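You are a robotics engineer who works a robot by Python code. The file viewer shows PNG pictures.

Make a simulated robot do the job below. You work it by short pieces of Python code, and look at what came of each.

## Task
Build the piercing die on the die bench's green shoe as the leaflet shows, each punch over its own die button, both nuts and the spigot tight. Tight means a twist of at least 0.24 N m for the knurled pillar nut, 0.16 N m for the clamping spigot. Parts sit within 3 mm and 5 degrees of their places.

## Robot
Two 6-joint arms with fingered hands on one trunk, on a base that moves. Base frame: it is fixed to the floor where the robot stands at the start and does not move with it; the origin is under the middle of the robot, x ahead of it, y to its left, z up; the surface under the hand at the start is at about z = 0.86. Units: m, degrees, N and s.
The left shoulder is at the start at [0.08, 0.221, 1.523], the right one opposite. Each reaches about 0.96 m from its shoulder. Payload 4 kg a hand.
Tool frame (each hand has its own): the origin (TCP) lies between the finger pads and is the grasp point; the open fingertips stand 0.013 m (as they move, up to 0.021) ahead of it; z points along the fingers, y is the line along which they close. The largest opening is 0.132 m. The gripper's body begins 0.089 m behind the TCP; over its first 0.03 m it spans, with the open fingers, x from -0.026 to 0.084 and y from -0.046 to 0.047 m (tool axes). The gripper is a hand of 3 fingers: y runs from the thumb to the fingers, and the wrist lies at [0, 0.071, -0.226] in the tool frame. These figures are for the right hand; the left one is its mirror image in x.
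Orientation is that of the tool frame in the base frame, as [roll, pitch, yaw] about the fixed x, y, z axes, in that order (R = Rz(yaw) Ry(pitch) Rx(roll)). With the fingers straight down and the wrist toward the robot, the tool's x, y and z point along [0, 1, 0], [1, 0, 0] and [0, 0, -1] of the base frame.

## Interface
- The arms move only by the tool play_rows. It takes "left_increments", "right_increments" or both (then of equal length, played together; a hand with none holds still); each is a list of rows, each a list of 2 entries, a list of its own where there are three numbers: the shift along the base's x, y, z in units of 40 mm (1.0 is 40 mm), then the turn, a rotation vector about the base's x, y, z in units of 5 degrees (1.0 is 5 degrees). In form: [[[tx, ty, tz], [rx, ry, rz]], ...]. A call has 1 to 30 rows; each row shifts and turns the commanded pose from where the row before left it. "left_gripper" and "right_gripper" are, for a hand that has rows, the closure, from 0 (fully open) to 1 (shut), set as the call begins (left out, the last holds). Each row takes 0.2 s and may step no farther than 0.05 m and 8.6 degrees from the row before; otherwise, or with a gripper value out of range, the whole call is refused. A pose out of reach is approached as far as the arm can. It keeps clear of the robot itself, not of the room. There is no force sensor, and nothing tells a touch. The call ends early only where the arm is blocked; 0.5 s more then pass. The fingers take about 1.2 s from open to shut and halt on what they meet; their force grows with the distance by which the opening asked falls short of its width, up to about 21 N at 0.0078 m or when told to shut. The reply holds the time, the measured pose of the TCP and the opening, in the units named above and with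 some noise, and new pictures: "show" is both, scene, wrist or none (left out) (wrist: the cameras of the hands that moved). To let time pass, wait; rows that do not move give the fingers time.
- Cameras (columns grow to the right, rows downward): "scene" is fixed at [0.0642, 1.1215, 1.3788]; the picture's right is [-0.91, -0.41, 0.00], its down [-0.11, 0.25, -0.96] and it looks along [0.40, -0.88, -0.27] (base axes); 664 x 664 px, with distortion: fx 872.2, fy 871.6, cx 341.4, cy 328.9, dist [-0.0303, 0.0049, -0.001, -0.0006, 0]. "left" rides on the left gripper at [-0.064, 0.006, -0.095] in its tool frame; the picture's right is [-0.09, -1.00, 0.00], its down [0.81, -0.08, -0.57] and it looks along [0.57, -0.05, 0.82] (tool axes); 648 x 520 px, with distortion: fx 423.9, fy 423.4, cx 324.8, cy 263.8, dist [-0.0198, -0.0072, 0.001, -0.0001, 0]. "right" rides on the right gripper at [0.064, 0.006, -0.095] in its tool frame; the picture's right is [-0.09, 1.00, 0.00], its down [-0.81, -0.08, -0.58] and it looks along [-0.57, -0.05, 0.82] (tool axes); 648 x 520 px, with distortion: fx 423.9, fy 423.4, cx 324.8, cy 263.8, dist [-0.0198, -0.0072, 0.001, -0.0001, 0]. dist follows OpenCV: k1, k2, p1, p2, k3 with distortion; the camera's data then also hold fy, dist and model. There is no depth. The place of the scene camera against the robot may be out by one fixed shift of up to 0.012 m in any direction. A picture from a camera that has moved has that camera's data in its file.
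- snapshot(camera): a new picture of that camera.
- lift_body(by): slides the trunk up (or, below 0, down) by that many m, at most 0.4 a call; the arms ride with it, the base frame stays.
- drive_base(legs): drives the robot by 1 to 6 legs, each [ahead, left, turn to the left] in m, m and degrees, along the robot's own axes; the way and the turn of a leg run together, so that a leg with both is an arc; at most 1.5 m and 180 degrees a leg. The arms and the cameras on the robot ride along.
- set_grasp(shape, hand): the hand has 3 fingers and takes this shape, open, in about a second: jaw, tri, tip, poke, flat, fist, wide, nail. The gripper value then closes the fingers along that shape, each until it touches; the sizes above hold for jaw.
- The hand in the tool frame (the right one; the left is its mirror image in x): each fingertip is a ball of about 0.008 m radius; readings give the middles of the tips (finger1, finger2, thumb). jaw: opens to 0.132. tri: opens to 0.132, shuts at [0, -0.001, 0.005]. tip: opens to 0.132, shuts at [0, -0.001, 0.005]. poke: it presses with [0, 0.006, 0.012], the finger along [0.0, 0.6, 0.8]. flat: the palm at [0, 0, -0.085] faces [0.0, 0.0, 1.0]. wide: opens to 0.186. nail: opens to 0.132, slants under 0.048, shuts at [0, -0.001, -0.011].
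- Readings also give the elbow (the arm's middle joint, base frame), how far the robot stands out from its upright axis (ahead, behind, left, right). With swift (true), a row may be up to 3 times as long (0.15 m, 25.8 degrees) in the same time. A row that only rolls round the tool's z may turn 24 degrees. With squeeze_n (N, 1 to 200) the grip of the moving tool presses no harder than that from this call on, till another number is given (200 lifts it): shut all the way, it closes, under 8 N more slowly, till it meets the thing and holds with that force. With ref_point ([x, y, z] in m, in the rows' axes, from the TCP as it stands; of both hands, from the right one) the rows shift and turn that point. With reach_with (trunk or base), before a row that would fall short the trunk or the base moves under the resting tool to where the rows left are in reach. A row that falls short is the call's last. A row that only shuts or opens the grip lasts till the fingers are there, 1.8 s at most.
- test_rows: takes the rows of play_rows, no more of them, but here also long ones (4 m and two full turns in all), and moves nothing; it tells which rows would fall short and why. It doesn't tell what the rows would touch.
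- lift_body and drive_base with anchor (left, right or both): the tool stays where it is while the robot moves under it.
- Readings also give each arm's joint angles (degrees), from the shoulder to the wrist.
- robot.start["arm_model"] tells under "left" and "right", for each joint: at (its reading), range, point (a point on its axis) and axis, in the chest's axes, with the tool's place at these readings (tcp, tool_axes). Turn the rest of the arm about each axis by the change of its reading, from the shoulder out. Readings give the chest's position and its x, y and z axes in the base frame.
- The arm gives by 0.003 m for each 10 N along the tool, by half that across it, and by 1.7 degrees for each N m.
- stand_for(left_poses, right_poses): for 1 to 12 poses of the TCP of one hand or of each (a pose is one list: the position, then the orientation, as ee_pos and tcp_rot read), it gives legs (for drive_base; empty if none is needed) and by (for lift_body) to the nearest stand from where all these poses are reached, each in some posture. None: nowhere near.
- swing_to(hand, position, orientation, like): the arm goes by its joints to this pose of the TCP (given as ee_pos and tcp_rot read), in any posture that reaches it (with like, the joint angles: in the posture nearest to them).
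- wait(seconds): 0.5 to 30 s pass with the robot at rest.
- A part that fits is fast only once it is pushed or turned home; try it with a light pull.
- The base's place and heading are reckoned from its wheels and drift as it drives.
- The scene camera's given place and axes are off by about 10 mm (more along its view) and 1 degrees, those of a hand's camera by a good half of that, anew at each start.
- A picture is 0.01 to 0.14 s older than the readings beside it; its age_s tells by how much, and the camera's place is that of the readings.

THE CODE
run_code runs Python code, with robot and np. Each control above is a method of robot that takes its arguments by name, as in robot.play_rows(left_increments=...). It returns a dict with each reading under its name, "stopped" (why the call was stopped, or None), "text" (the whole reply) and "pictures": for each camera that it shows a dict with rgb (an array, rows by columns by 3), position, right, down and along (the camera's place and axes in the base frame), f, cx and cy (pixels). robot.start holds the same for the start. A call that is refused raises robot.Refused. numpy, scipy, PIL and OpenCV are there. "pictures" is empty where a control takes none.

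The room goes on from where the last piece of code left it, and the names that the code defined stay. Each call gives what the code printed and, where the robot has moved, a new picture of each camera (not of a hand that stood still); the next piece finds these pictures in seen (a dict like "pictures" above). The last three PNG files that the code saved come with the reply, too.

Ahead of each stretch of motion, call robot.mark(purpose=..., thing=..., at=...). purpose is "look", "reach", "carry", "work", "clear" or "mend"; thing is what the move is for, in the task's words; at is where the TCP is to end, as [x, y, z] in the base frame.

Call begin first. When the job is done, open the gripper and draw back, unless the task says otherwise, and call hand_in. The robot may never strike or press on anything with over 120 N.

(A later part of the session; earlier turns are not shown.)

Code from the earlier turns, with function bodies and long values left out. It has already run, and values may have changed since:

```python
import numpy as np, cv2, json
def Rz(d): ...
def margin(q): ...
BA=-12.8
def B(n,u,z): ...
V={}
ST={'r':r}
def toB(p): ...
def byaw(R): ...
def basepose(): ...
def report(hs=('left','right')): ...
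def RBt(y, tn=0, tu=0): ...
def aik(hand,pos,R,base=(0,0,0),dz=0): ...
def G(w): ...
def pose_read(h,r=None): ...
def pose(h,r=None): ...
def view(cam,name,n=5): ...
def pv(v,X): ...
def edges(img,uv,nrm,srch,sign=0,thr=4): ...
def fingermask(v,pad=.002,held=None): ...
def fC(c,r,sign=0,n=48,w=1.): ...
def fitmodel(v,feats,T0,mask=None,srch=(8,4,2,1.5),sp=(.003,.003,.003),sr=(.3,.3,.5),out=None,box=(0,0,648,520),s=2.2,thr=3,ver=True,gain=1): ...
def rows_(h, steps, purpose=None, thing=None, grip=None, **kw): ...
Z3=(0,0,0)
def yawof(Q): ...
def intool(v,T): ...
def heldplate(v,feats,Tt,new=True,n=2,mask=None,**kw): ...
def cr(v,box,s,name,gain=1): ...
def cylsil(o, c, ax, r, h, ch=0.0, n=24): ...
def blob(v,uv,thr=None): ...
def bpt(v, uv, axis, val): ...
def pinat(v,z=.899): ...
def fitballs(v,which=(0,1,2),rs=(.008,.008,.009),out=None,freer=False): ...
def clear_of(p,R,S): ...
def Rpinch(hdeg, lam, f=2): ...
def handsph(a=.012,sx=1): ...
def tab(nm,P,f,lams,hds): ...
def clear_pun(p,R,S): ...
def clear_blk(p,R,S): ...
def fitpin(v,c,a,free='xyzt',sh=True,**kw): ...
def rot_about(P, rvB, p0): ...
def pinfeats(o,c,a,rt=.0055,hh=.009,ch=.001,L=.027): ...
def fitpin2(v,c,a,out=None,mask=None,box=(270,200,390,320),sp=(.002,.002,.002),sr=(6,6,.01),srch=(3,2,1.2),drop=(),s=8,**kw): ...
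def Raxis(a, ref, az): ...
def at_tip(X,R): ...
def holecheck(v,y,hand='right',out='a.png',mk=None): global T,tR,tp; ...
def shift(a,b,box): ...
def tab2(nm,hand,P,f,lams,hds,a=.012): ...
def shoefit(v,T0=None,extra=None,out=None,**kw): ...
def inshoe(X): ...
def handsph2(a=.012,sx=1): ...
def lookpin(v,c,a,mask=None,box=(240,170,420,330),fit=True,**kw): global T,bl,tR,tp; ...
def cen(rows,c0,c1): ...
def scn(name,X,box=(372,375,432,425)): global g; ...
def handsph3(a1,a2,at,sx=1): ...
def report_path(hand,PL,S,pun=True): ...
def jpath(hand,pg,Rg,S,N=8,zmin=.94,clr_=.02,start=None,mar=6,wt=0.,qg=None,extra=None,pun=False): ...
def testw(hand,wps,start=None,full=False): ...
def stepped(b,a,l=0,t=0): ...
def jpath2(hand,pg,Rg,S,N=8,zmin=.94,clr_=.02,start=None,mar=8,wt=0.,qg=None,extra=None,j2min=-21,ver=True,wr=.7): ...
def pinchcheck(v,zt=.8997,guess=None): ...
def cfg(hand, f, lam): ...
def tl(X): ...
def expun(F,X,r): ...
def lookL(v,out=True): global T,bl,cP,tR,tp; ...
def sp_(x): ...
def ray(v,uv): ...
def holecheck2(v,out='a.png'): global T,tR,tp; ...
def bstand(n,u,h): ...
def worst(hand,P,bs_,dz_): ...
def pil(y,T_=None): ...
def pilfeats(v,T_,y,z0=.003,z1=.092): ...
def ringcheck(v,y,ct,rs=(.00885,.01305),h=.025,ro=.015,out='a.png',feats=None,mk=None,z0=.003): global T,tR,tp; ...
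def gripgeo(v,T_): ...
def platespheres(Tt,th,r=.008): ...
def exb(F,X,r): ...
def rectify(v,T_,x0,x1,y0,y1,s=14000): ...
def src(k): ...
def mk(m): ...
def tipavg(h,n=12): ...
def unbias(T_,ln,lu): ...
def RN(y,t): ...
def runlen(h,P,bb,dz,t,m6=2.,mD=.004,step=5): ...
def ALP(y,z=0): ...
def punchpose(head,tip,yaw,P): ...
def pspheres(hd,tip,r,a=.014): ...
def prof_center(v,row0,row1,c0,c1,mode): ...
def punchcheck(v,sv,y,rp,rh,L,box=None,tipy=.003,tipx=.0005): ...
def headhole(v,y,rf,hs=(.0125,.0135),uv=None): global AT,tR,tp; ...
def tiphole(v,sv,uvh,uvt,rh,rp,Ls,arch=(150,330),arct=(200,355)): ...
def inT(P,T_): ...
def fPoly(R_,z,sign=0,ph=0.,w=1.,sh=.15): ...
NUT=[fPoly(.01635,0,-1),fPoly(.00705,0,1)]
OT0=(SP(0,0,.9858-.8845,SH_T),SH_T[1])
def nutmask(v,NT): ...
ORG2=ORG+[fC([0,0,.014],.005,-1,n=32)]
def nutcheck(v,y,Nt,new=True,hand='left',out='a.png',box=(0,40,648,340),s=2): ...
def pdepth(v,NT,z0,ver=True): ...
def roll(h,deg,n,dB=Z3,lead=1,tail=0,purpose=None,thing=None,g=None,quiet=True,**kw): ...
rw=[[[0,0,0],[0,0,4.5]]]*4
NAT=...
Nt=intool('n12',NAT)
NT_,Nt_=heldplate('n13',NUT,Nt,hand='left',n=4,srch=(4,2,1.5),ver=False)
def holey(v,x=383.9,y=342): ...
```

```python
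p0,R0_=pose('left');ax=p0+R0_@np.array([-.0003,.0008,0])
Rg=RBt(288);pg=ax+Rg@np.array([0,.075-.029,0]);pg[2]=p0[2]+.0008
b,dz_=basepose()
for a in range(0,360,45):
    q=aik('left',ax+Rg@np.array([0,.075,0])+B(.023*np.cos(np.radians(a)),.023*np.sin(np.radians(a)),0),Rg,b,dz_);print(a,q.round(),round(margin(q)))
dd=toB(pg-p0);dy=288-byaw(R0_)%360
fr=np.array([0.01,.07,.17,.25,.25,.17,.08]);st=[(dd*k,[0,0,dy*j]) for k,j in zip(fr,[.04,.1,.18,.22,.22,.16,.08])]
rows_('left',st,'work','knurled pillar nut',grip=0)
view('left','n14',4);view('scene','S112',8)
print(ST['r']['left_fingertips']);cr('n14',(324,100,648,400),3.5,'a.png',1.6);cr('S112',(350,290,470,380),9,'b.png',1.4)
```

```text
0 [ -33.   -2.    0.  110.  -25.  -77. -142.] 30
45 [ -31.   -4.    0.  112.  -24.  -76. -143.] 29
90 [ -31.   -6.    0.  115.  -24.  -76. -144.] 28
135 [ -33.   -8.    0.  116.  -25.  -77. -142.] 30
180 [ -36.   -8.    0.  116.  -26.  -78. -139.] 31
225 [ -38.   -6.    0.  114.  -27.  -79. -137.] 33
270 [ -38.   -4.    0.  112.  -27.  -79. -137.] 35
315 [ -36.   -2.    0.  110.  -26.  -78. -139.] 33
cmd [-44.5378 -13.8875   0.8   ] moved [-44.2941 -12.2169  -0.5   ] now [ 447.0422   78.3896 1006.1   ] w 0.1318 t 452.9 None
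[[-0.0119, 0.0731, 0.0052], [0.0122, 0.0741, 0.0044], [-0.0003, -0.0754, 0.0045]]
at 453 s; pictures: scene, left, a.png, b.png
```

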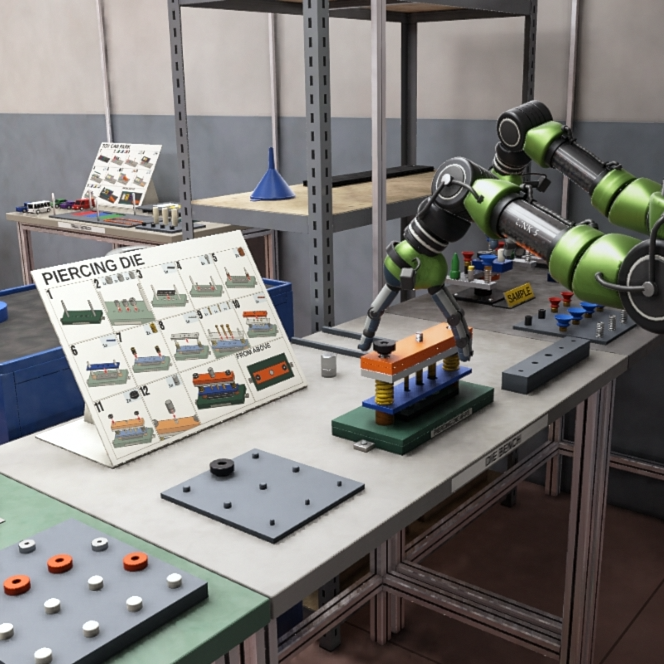

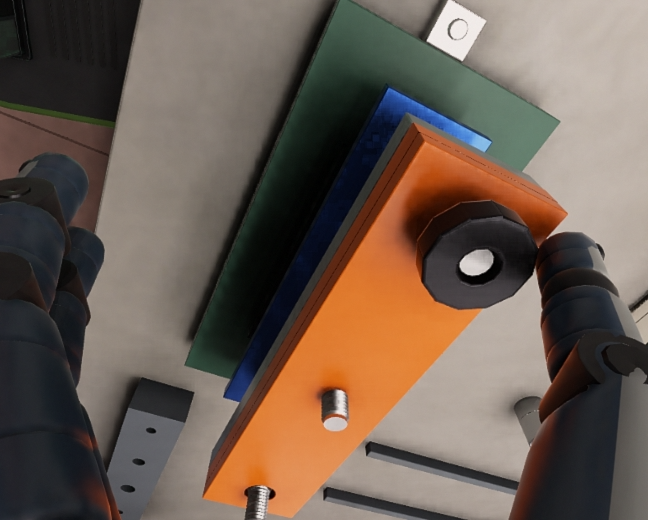

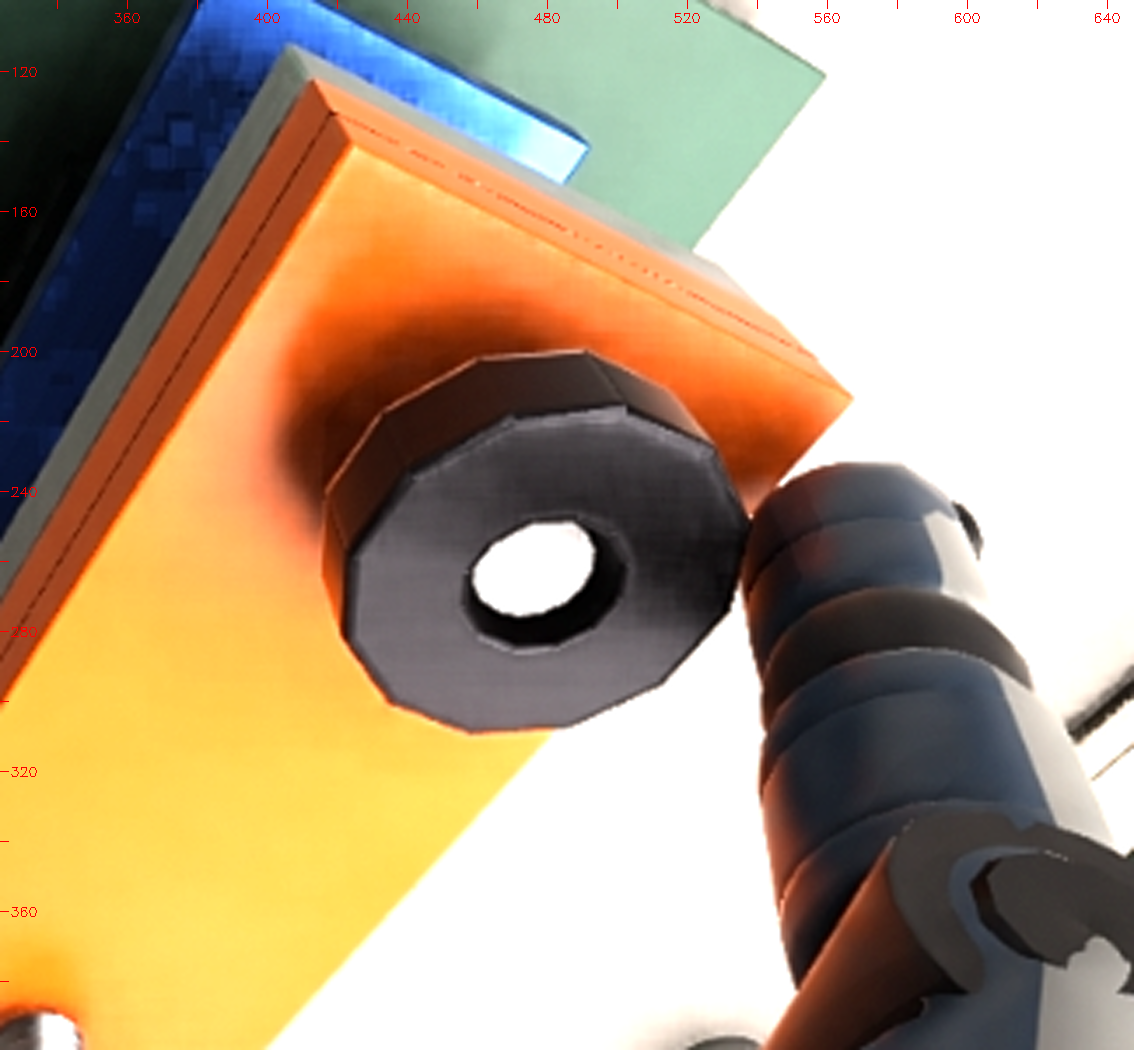

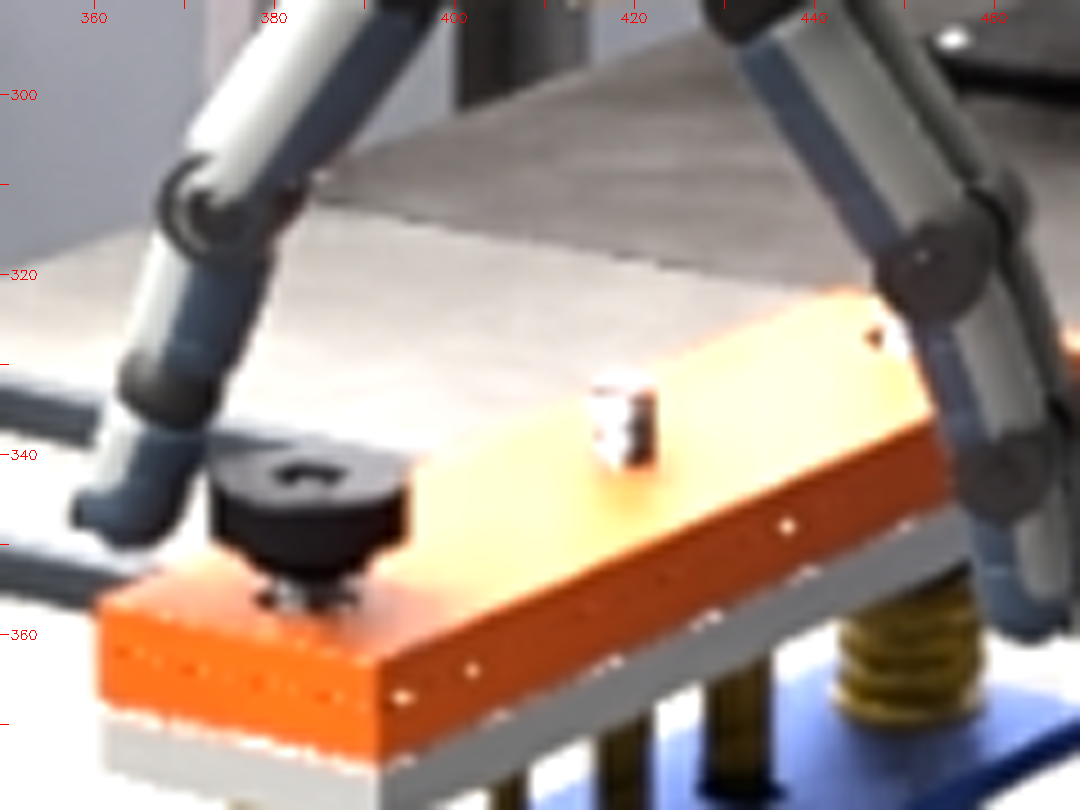

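```python
def nutfit(v,c0,yaw0=None,out=None,box=(400,180,620,330),s=5):
    best=None
    for ph in ([0,10,20] if yaw0 is None else [yaw0]):
        T_=fitmodel(v,NUT,(c0,Rz(BA+ph)),fingermask(v),srch=(8,4,2,1.5),sr=(.2,.2,8),sp=(.003,.003,.002),ver=False)
        f=NUT[0];uv=pv(v,T_[0]+f['X']@T_[1].T);nr=pv(v,T_[0]+(f['X']+f['N']*1e-4)@T_[1].T)-uv;nr/=np.linalg.norm(nr,axis=1,keepdims=True)
        E,ok=edges(V[v]['rgb'],uv,nr,1.5,-1,2);sc=(ok&(np.abs(((E-uv)*nr).sum(1))<.6)).sum()
        if best is None or sc>best[0]: best=(sc,T_)
    T_=fitmodel(v,NUT,best[1],fingermask(v),srch=(2,1.5),sr=(.2,.2,8),sp=(.003,.003,.002),ver=False,out=out,box=box,s=s,gain=1.6)
    print(v,'nut B',(toB(T_[0])*1000).round(1),'yaw %.1f'%(yawof(T_[1])%30),'tool',(intool(v,T_)[0]*1000).round(1),'score',best[0]);return T_
NAT=nutfit('n14',B(.4905,.0915,1.0072),out='a.png');pdepth('n14',NAT,-.002)
O=fitmodel('n14',ORG2+[fC([0,-.095,.0198],.00495,0,n=24)],(OT0[0]+B(.001,.001,0),OT0[1]),nutmask('n14',NAT),srch=(8,4,2,1.5),sp=(.003,.003,.002),sr=(.3,.3,.7),out='b.png',s=1.8)
print(toB(O[0])*1000,yawof(O[1]),O[1].T@(NAT[0]-O[0])*1000,'hole in tool',intool('n14',(O[0]+O[1]@[0,.095,0],O[1]))[0]*1000)
```

```text
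n14 nut B [ 490.9   89.7 1007. ] yaw 28.1 tool [  0.9 -46.7  -0.2] score 52
pillar top rel nut top [-0.1212 -0.1201 -2.1458]
n14 shift mm [ 0.4391 -3.6003  1.0702] rot deg [-0.1622  0.1227 -0.246 ]
    [('c[  0. -95.   0.]', 37, 48, -0.22), ('l[-28.   0.   0.]', 45, 46, -0.05), ('l[28.  0.  0.]', 38, 38, 0.03), ('l[   0. -115.    0.]', 8, 10, -0.02), ('l[  0. 115.   0.]', 8, 11, 0.09), ('c[ 0.  0. 14.]', 32, 32, -0.05)]
[487.1101  -5.9137 986.8702] -2.2961270738201893 [-0.0365 95.5852 20.4191] hole in tool [  1.527  -46.4922  20.2398]
at 453 s; pictures: a.png, b.png
```

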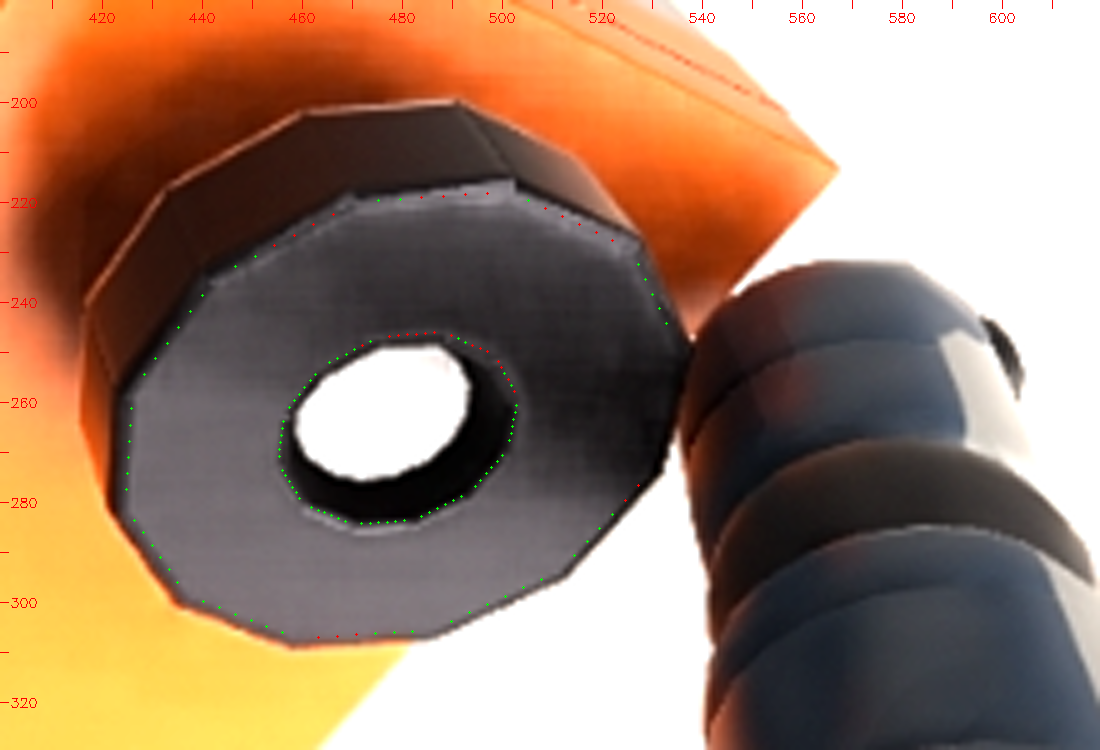

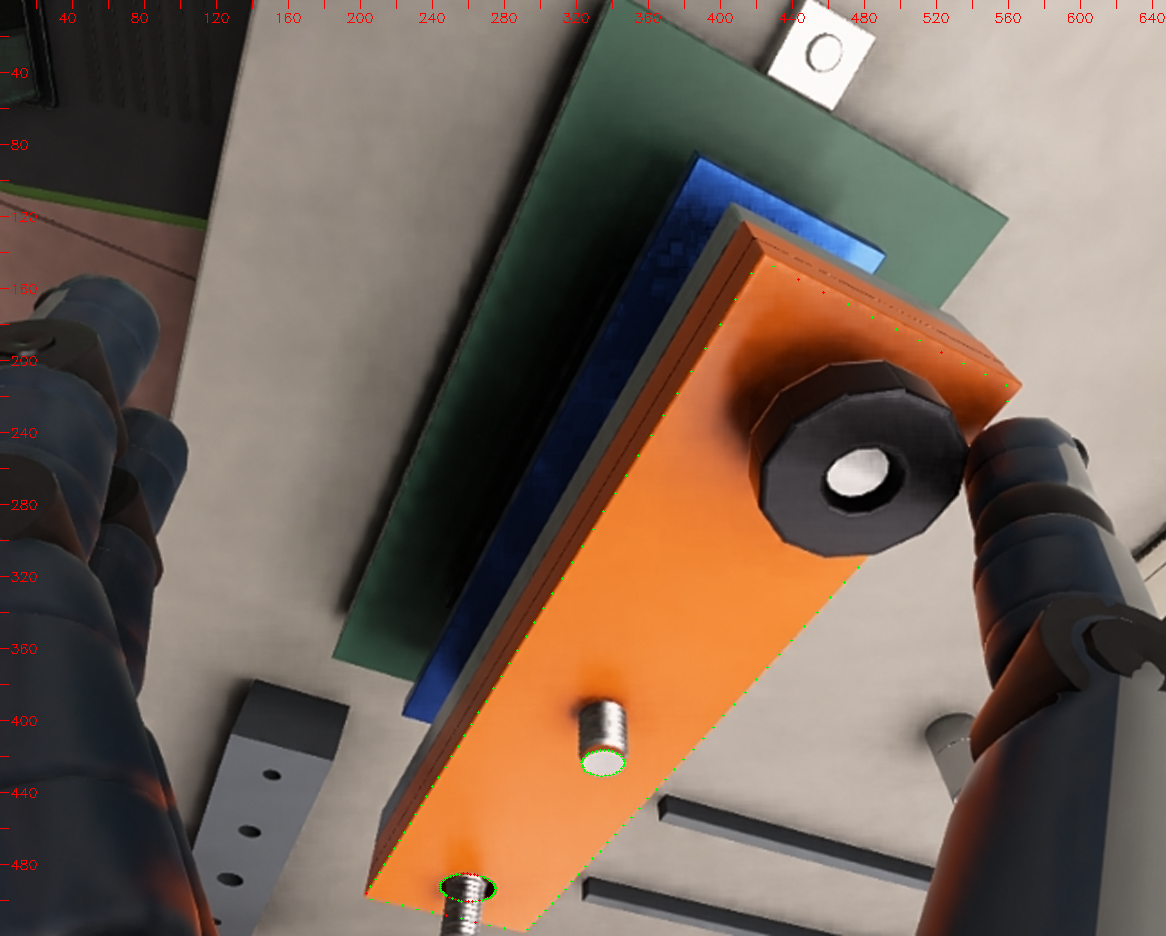

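```python
def orbit(h,c_rel,turns,r,dz,n=16,r_end=None,nin=2,thing='knurled pillar nut'):
    # c_rel: thumb minus axis (bench xy) as commanded now; returns the new one
    th0=np.arctan2(c_rel[1],c_rel[0]);r0=np.hypot(*c_rel[:2]);N=int(round(turns*n));P=[np.r_[c_rel[:2],0]]
    for k in range(1,N+1):
        rr=r0+(r-r0)*min(1,k/nin)
        if r_end is not None and k>N-2: rr=r+(r_end-r)*(k-(N-2))/2
        th=th0-2*np.pi*turns*k/N;P.append(np.array([rr*np.cos(th),rr*np.sin(th),dz*k/N]))
    st=[(d,Z3) for d in np.diff(P,axis=0)];m=int(np.ceil(N/30));ed=np.round(np.linspace(0,N,m+1)).astype(int)
    for a,b in zip(ed[:-1],ed[1:]):
        r_=rows_(h,st[a:b],'work',thing)
        if r_['stopped']: break
    return P[-1]
tp,tR=V['n14']['tt'];crel=toB(tR@(np.array([0,-.0752,0])-intool('n14',NAT)[0]*[1,1,0]));print(crel*1000)
crel=orbit('left',crel,1,.022,-.002)
view('left','n15',4);print(ST['r']['left_fingertips'])
NAT=nutfit('n15',B(.4909,.0897,1.005),out='a.png');pdepth('n15',NAT,.000)
view('scene','S113',8);cr('S113',(350,315,410,365),16,'b.png',1.4)
```

```text
[26.8521  9.6024 -0.0322]
cmd [-6.1368 -2.1946 -2.    ] moved [-5.8333 -2.761  -0.9   ] now [ 441.2089   75.6286 1005.2   ] w 0.1318 t 456.8 None
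[[-0.0119, 0.0731, 0.0052], [0.0122, 0.0741, 0.0044], [-0.0002, -0.0765, 0.004]]
n15 nut B [ 491.1   91.9 1006. ] yaw 7.0 tool [  0.7 -52.3  -0.6] score 44
pillar top rel nut top [-0.2037 -0.1179 -1.1954]
at 457 s; pictures: scene, left, a.png, b.png
```

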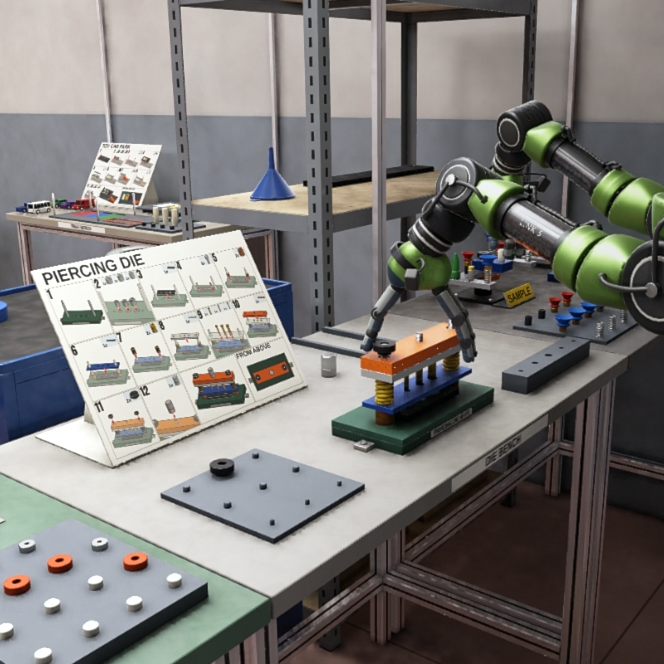

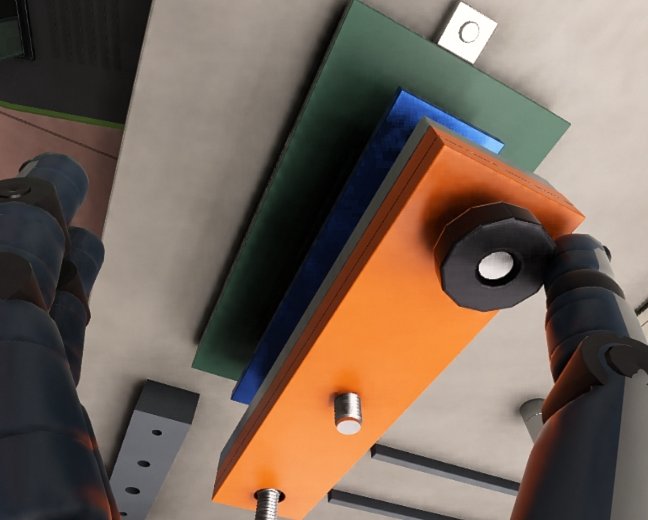

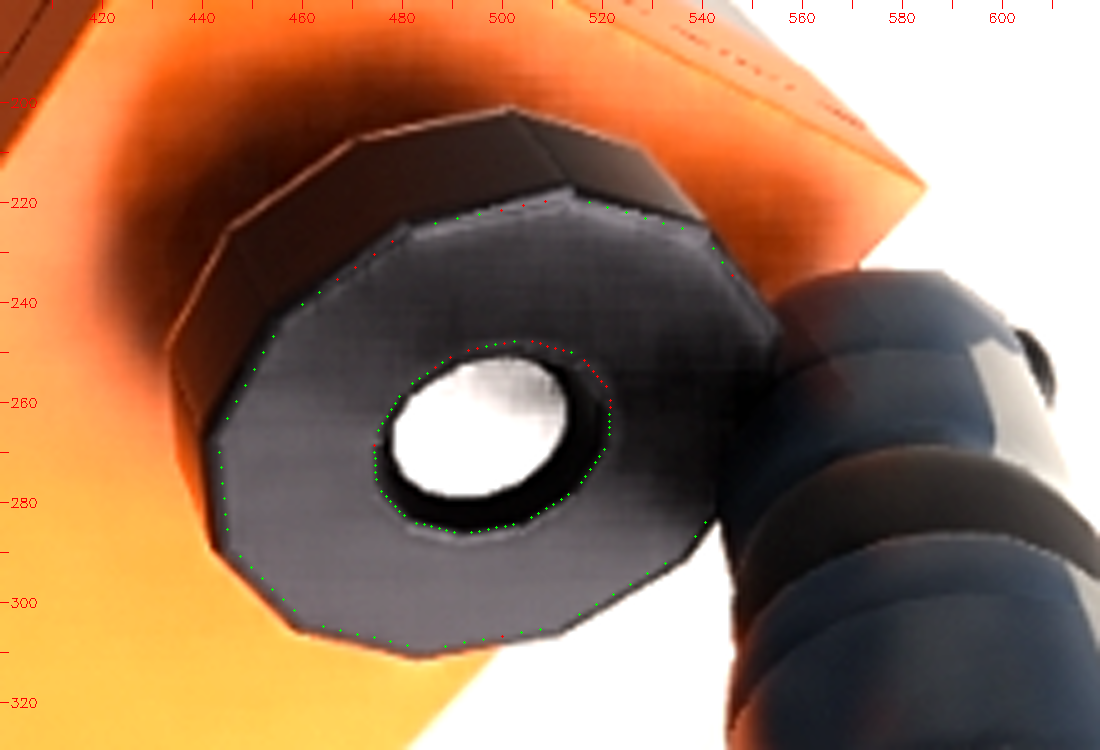

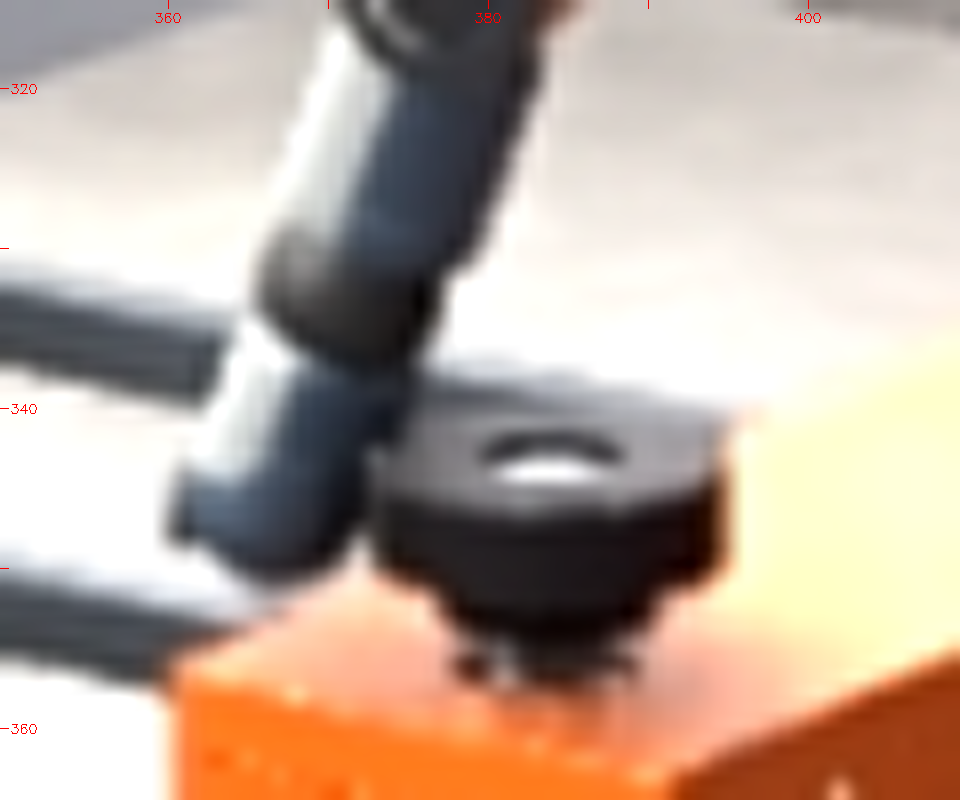

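```python
crel=orbit('left',crel,2,.020,-.003,n=15)
view('left','n16',4);print(ST['r']['left_fingertips'])
NAT=nutfit('n16',B(.4909,.0905,1.003),out='a.png');pdepth('n16',NAT,.002)
view('scene','S114',8);cr('S114',(350,315,410,365),16,'b.png',1.4)
```

```text
cmd [-1.8832 -0.6734 -3.    ] moved [-1.4626  1.9238 -1.2   ] now [ 439.7464   77.5524 1004.    ] w 0.1318 t 463.5 None
[[-0.0119, 0.0731, 0.0052], [0.0122, 0.0741, 0.0044], [0.0006, -0.0782, 0.0032]]
n16 nut B [ 491.4   92.4 1004. ] yaw 29.8 tool [  2.6 -53.6   1. ] score 45
pillar top rel nut top [-0.1349  0.004   1.69  ]
at 464 s; pictures: scene, a.png, b.png
```

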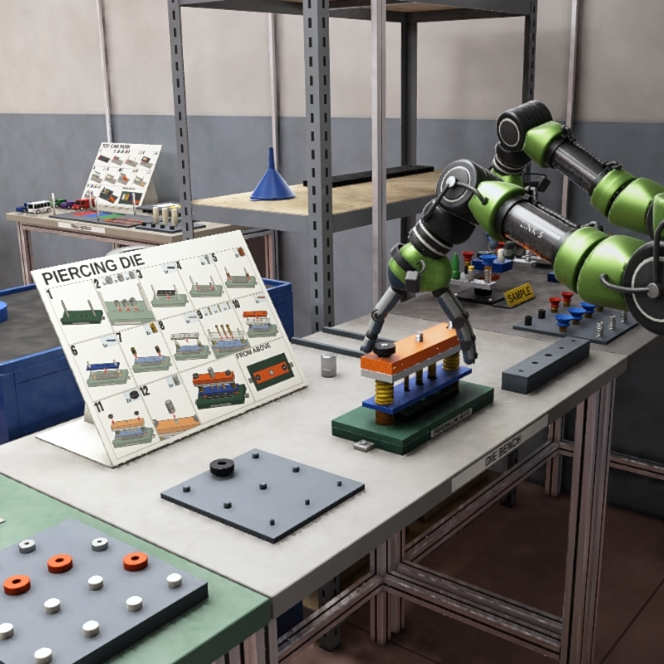

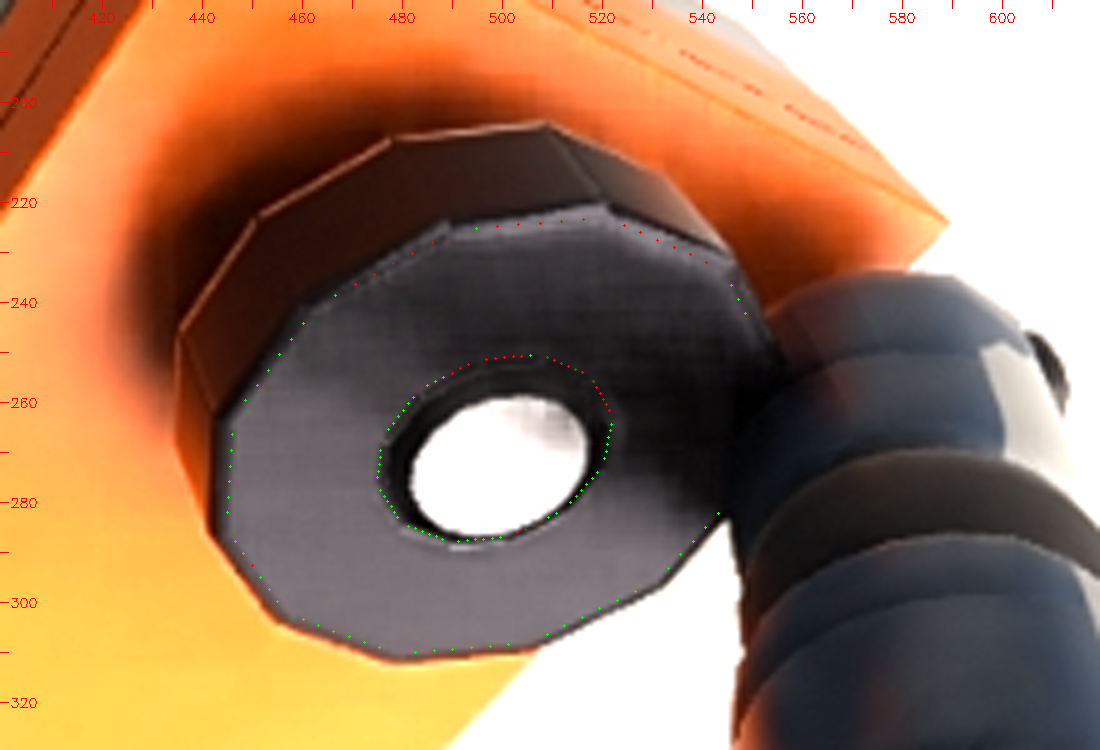

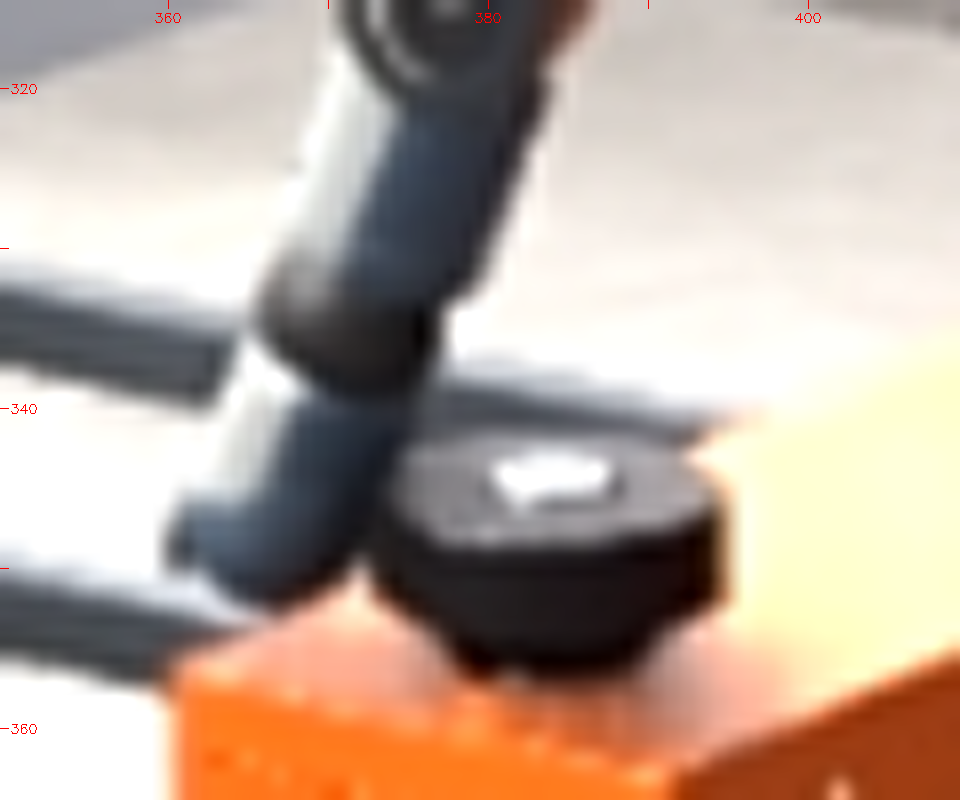

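```python
crel=orbit('left',crel,2,.020,-.0018,n=15)
view('left','n17',4);print(ST['r']['left_fingertips'])
NAT=nutfit('n17',B(.4909,.0915,1.0012),out='a.png');pdepth('n17',NAT,.0042)
view('scene','S115',8);cr('S115',(350,315,410,365),16,'b.png',1.4)
```

```text
cmd [-0.   0.  -1.8] moved [-3.737  -5.6688 -1.    ] now [ 436.0094   71.8836 1003.    ] w 0.1318 t 470.5 None
[[-0.0119, 0.0731, 0.0052], [0.0122, 0.0741, 0.0044], [0.0002, -0.0806, 0.0008]]
n17 nut B [ 489.8   92.2 1001.5] yaw 5.3 tool [ -3.2 -56.5  -0.3] score 49
pillar top rel nut top [-0.1627 -0.0317  4.24  ]
at 471 s; pictures: scene, left, a.png, b.png
```

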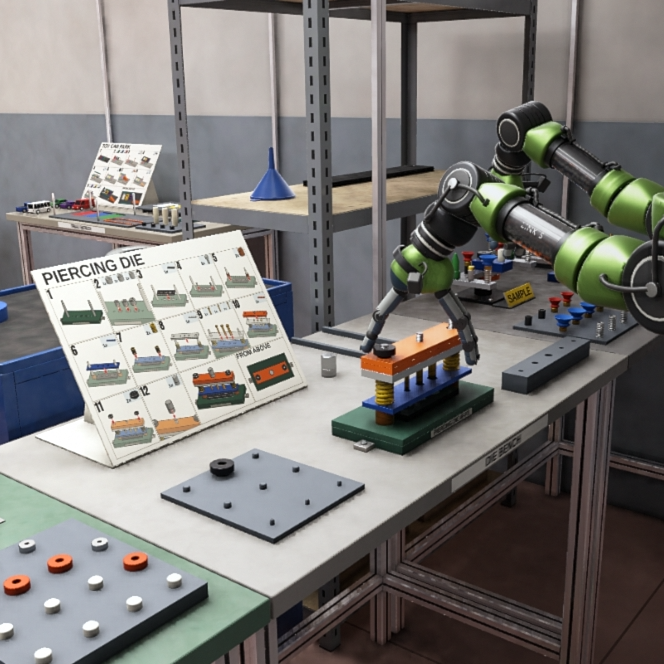

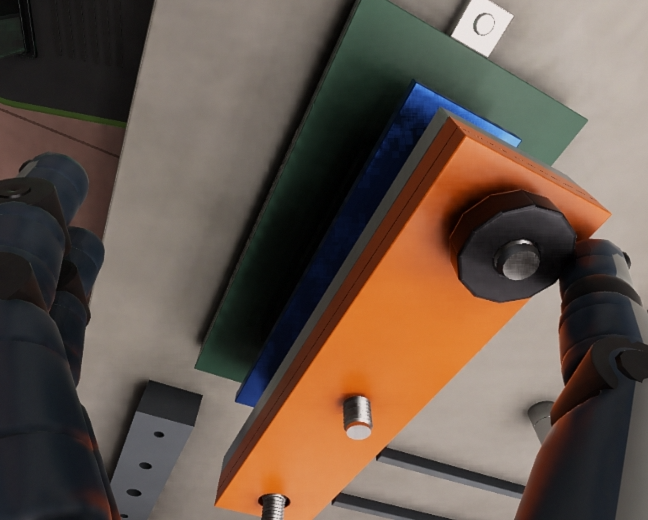

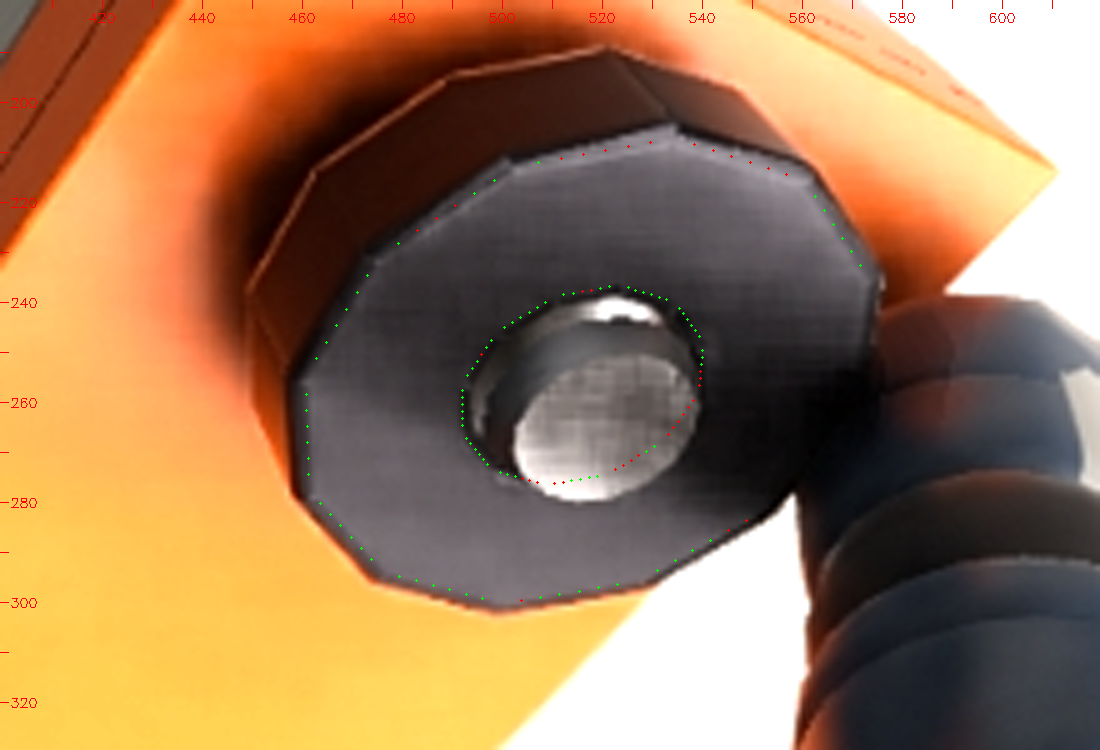

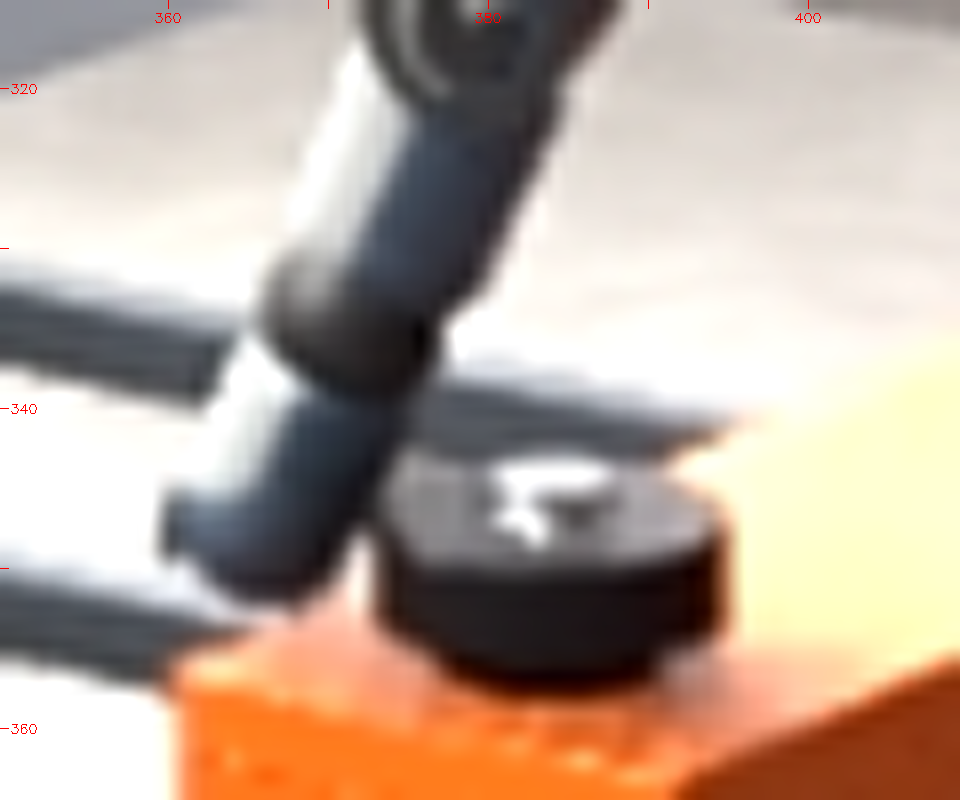

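```python
report(['left'])
rows_('left',[([.009,.004,.001],[0,0,3]),([.016,.006,.001],[0,0,6])],'work','knurled pillar nut')
report(['left'])
view('left','n18',3);NAT=nutfit('n18',B(.4903,.0918,1.0015),out='a.png',box=(330,160,550,330));pdepth('n18',NAT,.0042)
```

```text
left B [0.437  0.0718 1.0013] byaw 287.85 z [ 0.0002 -0.0025 -1.    ] w 0.1318 [-32.4, -3.1, 0.0, 109.7, -24.5, -74.7, -141.6]
t 470.5 stopped None base [-0.0112, -0.0529, -1.1] chest z 1.5423
cmd [25. 10.  2.] moved [25.4297 12.6482 -0.6   ] now [ 461.4392   84.5318 1002.4   ] w 0.1318 t 471.6 None
left B [0.4621 0.085  1.0002] byaw 296.94 z [-0.0012 -0.0023 -1.    ] w 0.1318 [-30.7, 0.9, 0.0, 105.5, -28.1, -77.6, -135.1]
t 471.6 stopped None base [-0.0115, -0.0525, -1.0] chest z 1.5432
n18 nut B [491.   91.6 999.6] yaw 5.6 tool [  7.2 -28.7   0.6] score 59
pillar top rel nut top [-0.1517  0.0291  4.1605]
at 472 s; pictures: scene, left, a.png
```

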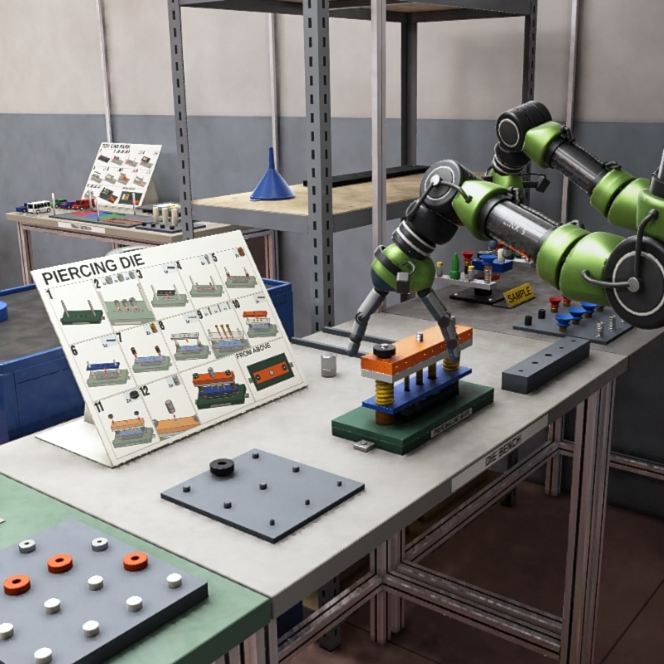

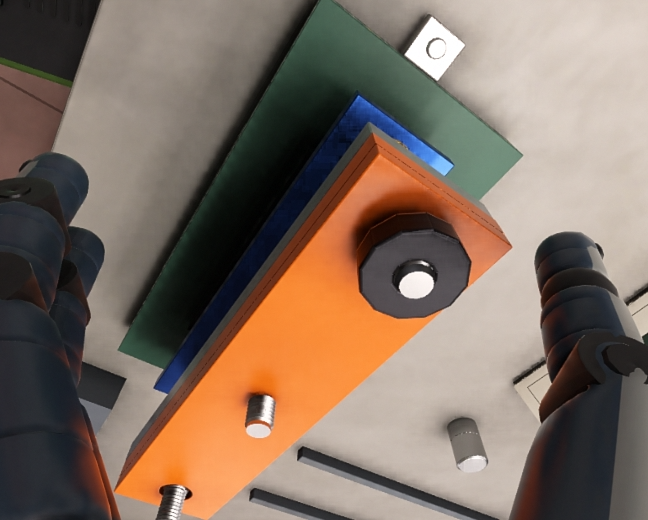

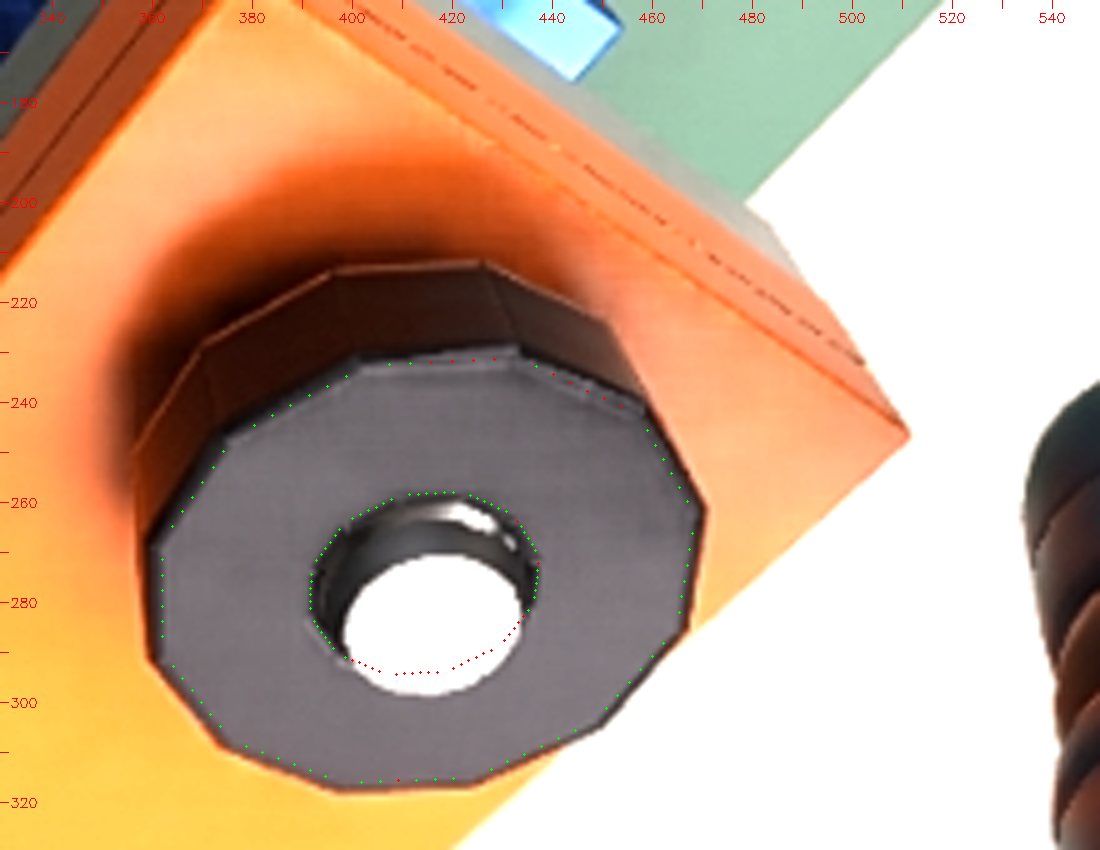

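```python
O=fitmodel('n18',ORG2,(OT0[0]+B(.001,-.001,0),OT0[1]),nutmask('n18',NAT),srch=(8,4,2,1.5),sp=(.003,.003,.002),sr=(.3,.3,.7),ver=False)
print('nut over plate',O[1].T@(NAT[0]-O[0])*1000,'plate in tool',intool('n18',(O[0]+O[1]@[0,.095,0],O[1]))[0]*1000)
p0,R0_=V['n18']['tt'];Rg=RBt(356);pg=NAT[0]-Rg@np.array([-.0003,.001,.0022])+B(.0003,.0005,0)
dd=toB(pg-p0);dy=356-byaw(R0_)%360;print(dd*1000,dy)
fx=np.array([.15,.25,.25,.2,.1,.05,0,0]);zz=np.array([.004,.003,.001,0,0,-.002,-.0025,0]);zz[-1]=dd[2]-zz.sum()
st=[([dd[0]*k,dd[1]*k,z],[0,0,dy*j]) for k,z,j in zip(fx,zz,[.1,.14,.14,.14,.14,.14,.12,.08])]+[(Z3,Z3)]
rows_('left',st,'reach','knurled pillar nut',grip=G(.041),squeeze_n=200)
view('left','n19',4);NAT=nutfit('n19',NAT[0],5.6,out='a.png',box=(200,150,460,330),s=4);pdepth('n19',NAT,.0042);gripgeo('n19',NAT)
view('scene','S116',8);cr('S116',(350,315,410,365),16,'b.png',1.4)
```

```text
nut over plate [ 0.984  94.062  13.0325] plate in tool [  5.8305 -28.2464  13.5915]
[29.5432  8.0895  1.5819] 59.05915883363093
cmd [29.5432  8.0895  1.5819] moved [31.2226  7.914   1.9   ] now [ 492.6617   92.4458 1004.3   ] w 0.0406 t 473.8 None
n19 nut B [490.   92.1 999.8] yaw 6.5 tool [-2.1  1.8  3.4] score 69
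pillar top rel nut top [-0.1532 -0.0312  4.2523]
ball 0 [-12.   28.4   5.9] r 8.0
ball 1 [12.  29.   6.5] r 8.0
ball 2 [  0.  -30.1   5.2] r 9.0
n19 balls in plate frame [[-14.5, -24.4, -2.4], [9.0, -29.3, -3.1], [7.8, 30.9, -1.9]]
at 474 s; pictures: scene, left, a.png, b.png
```

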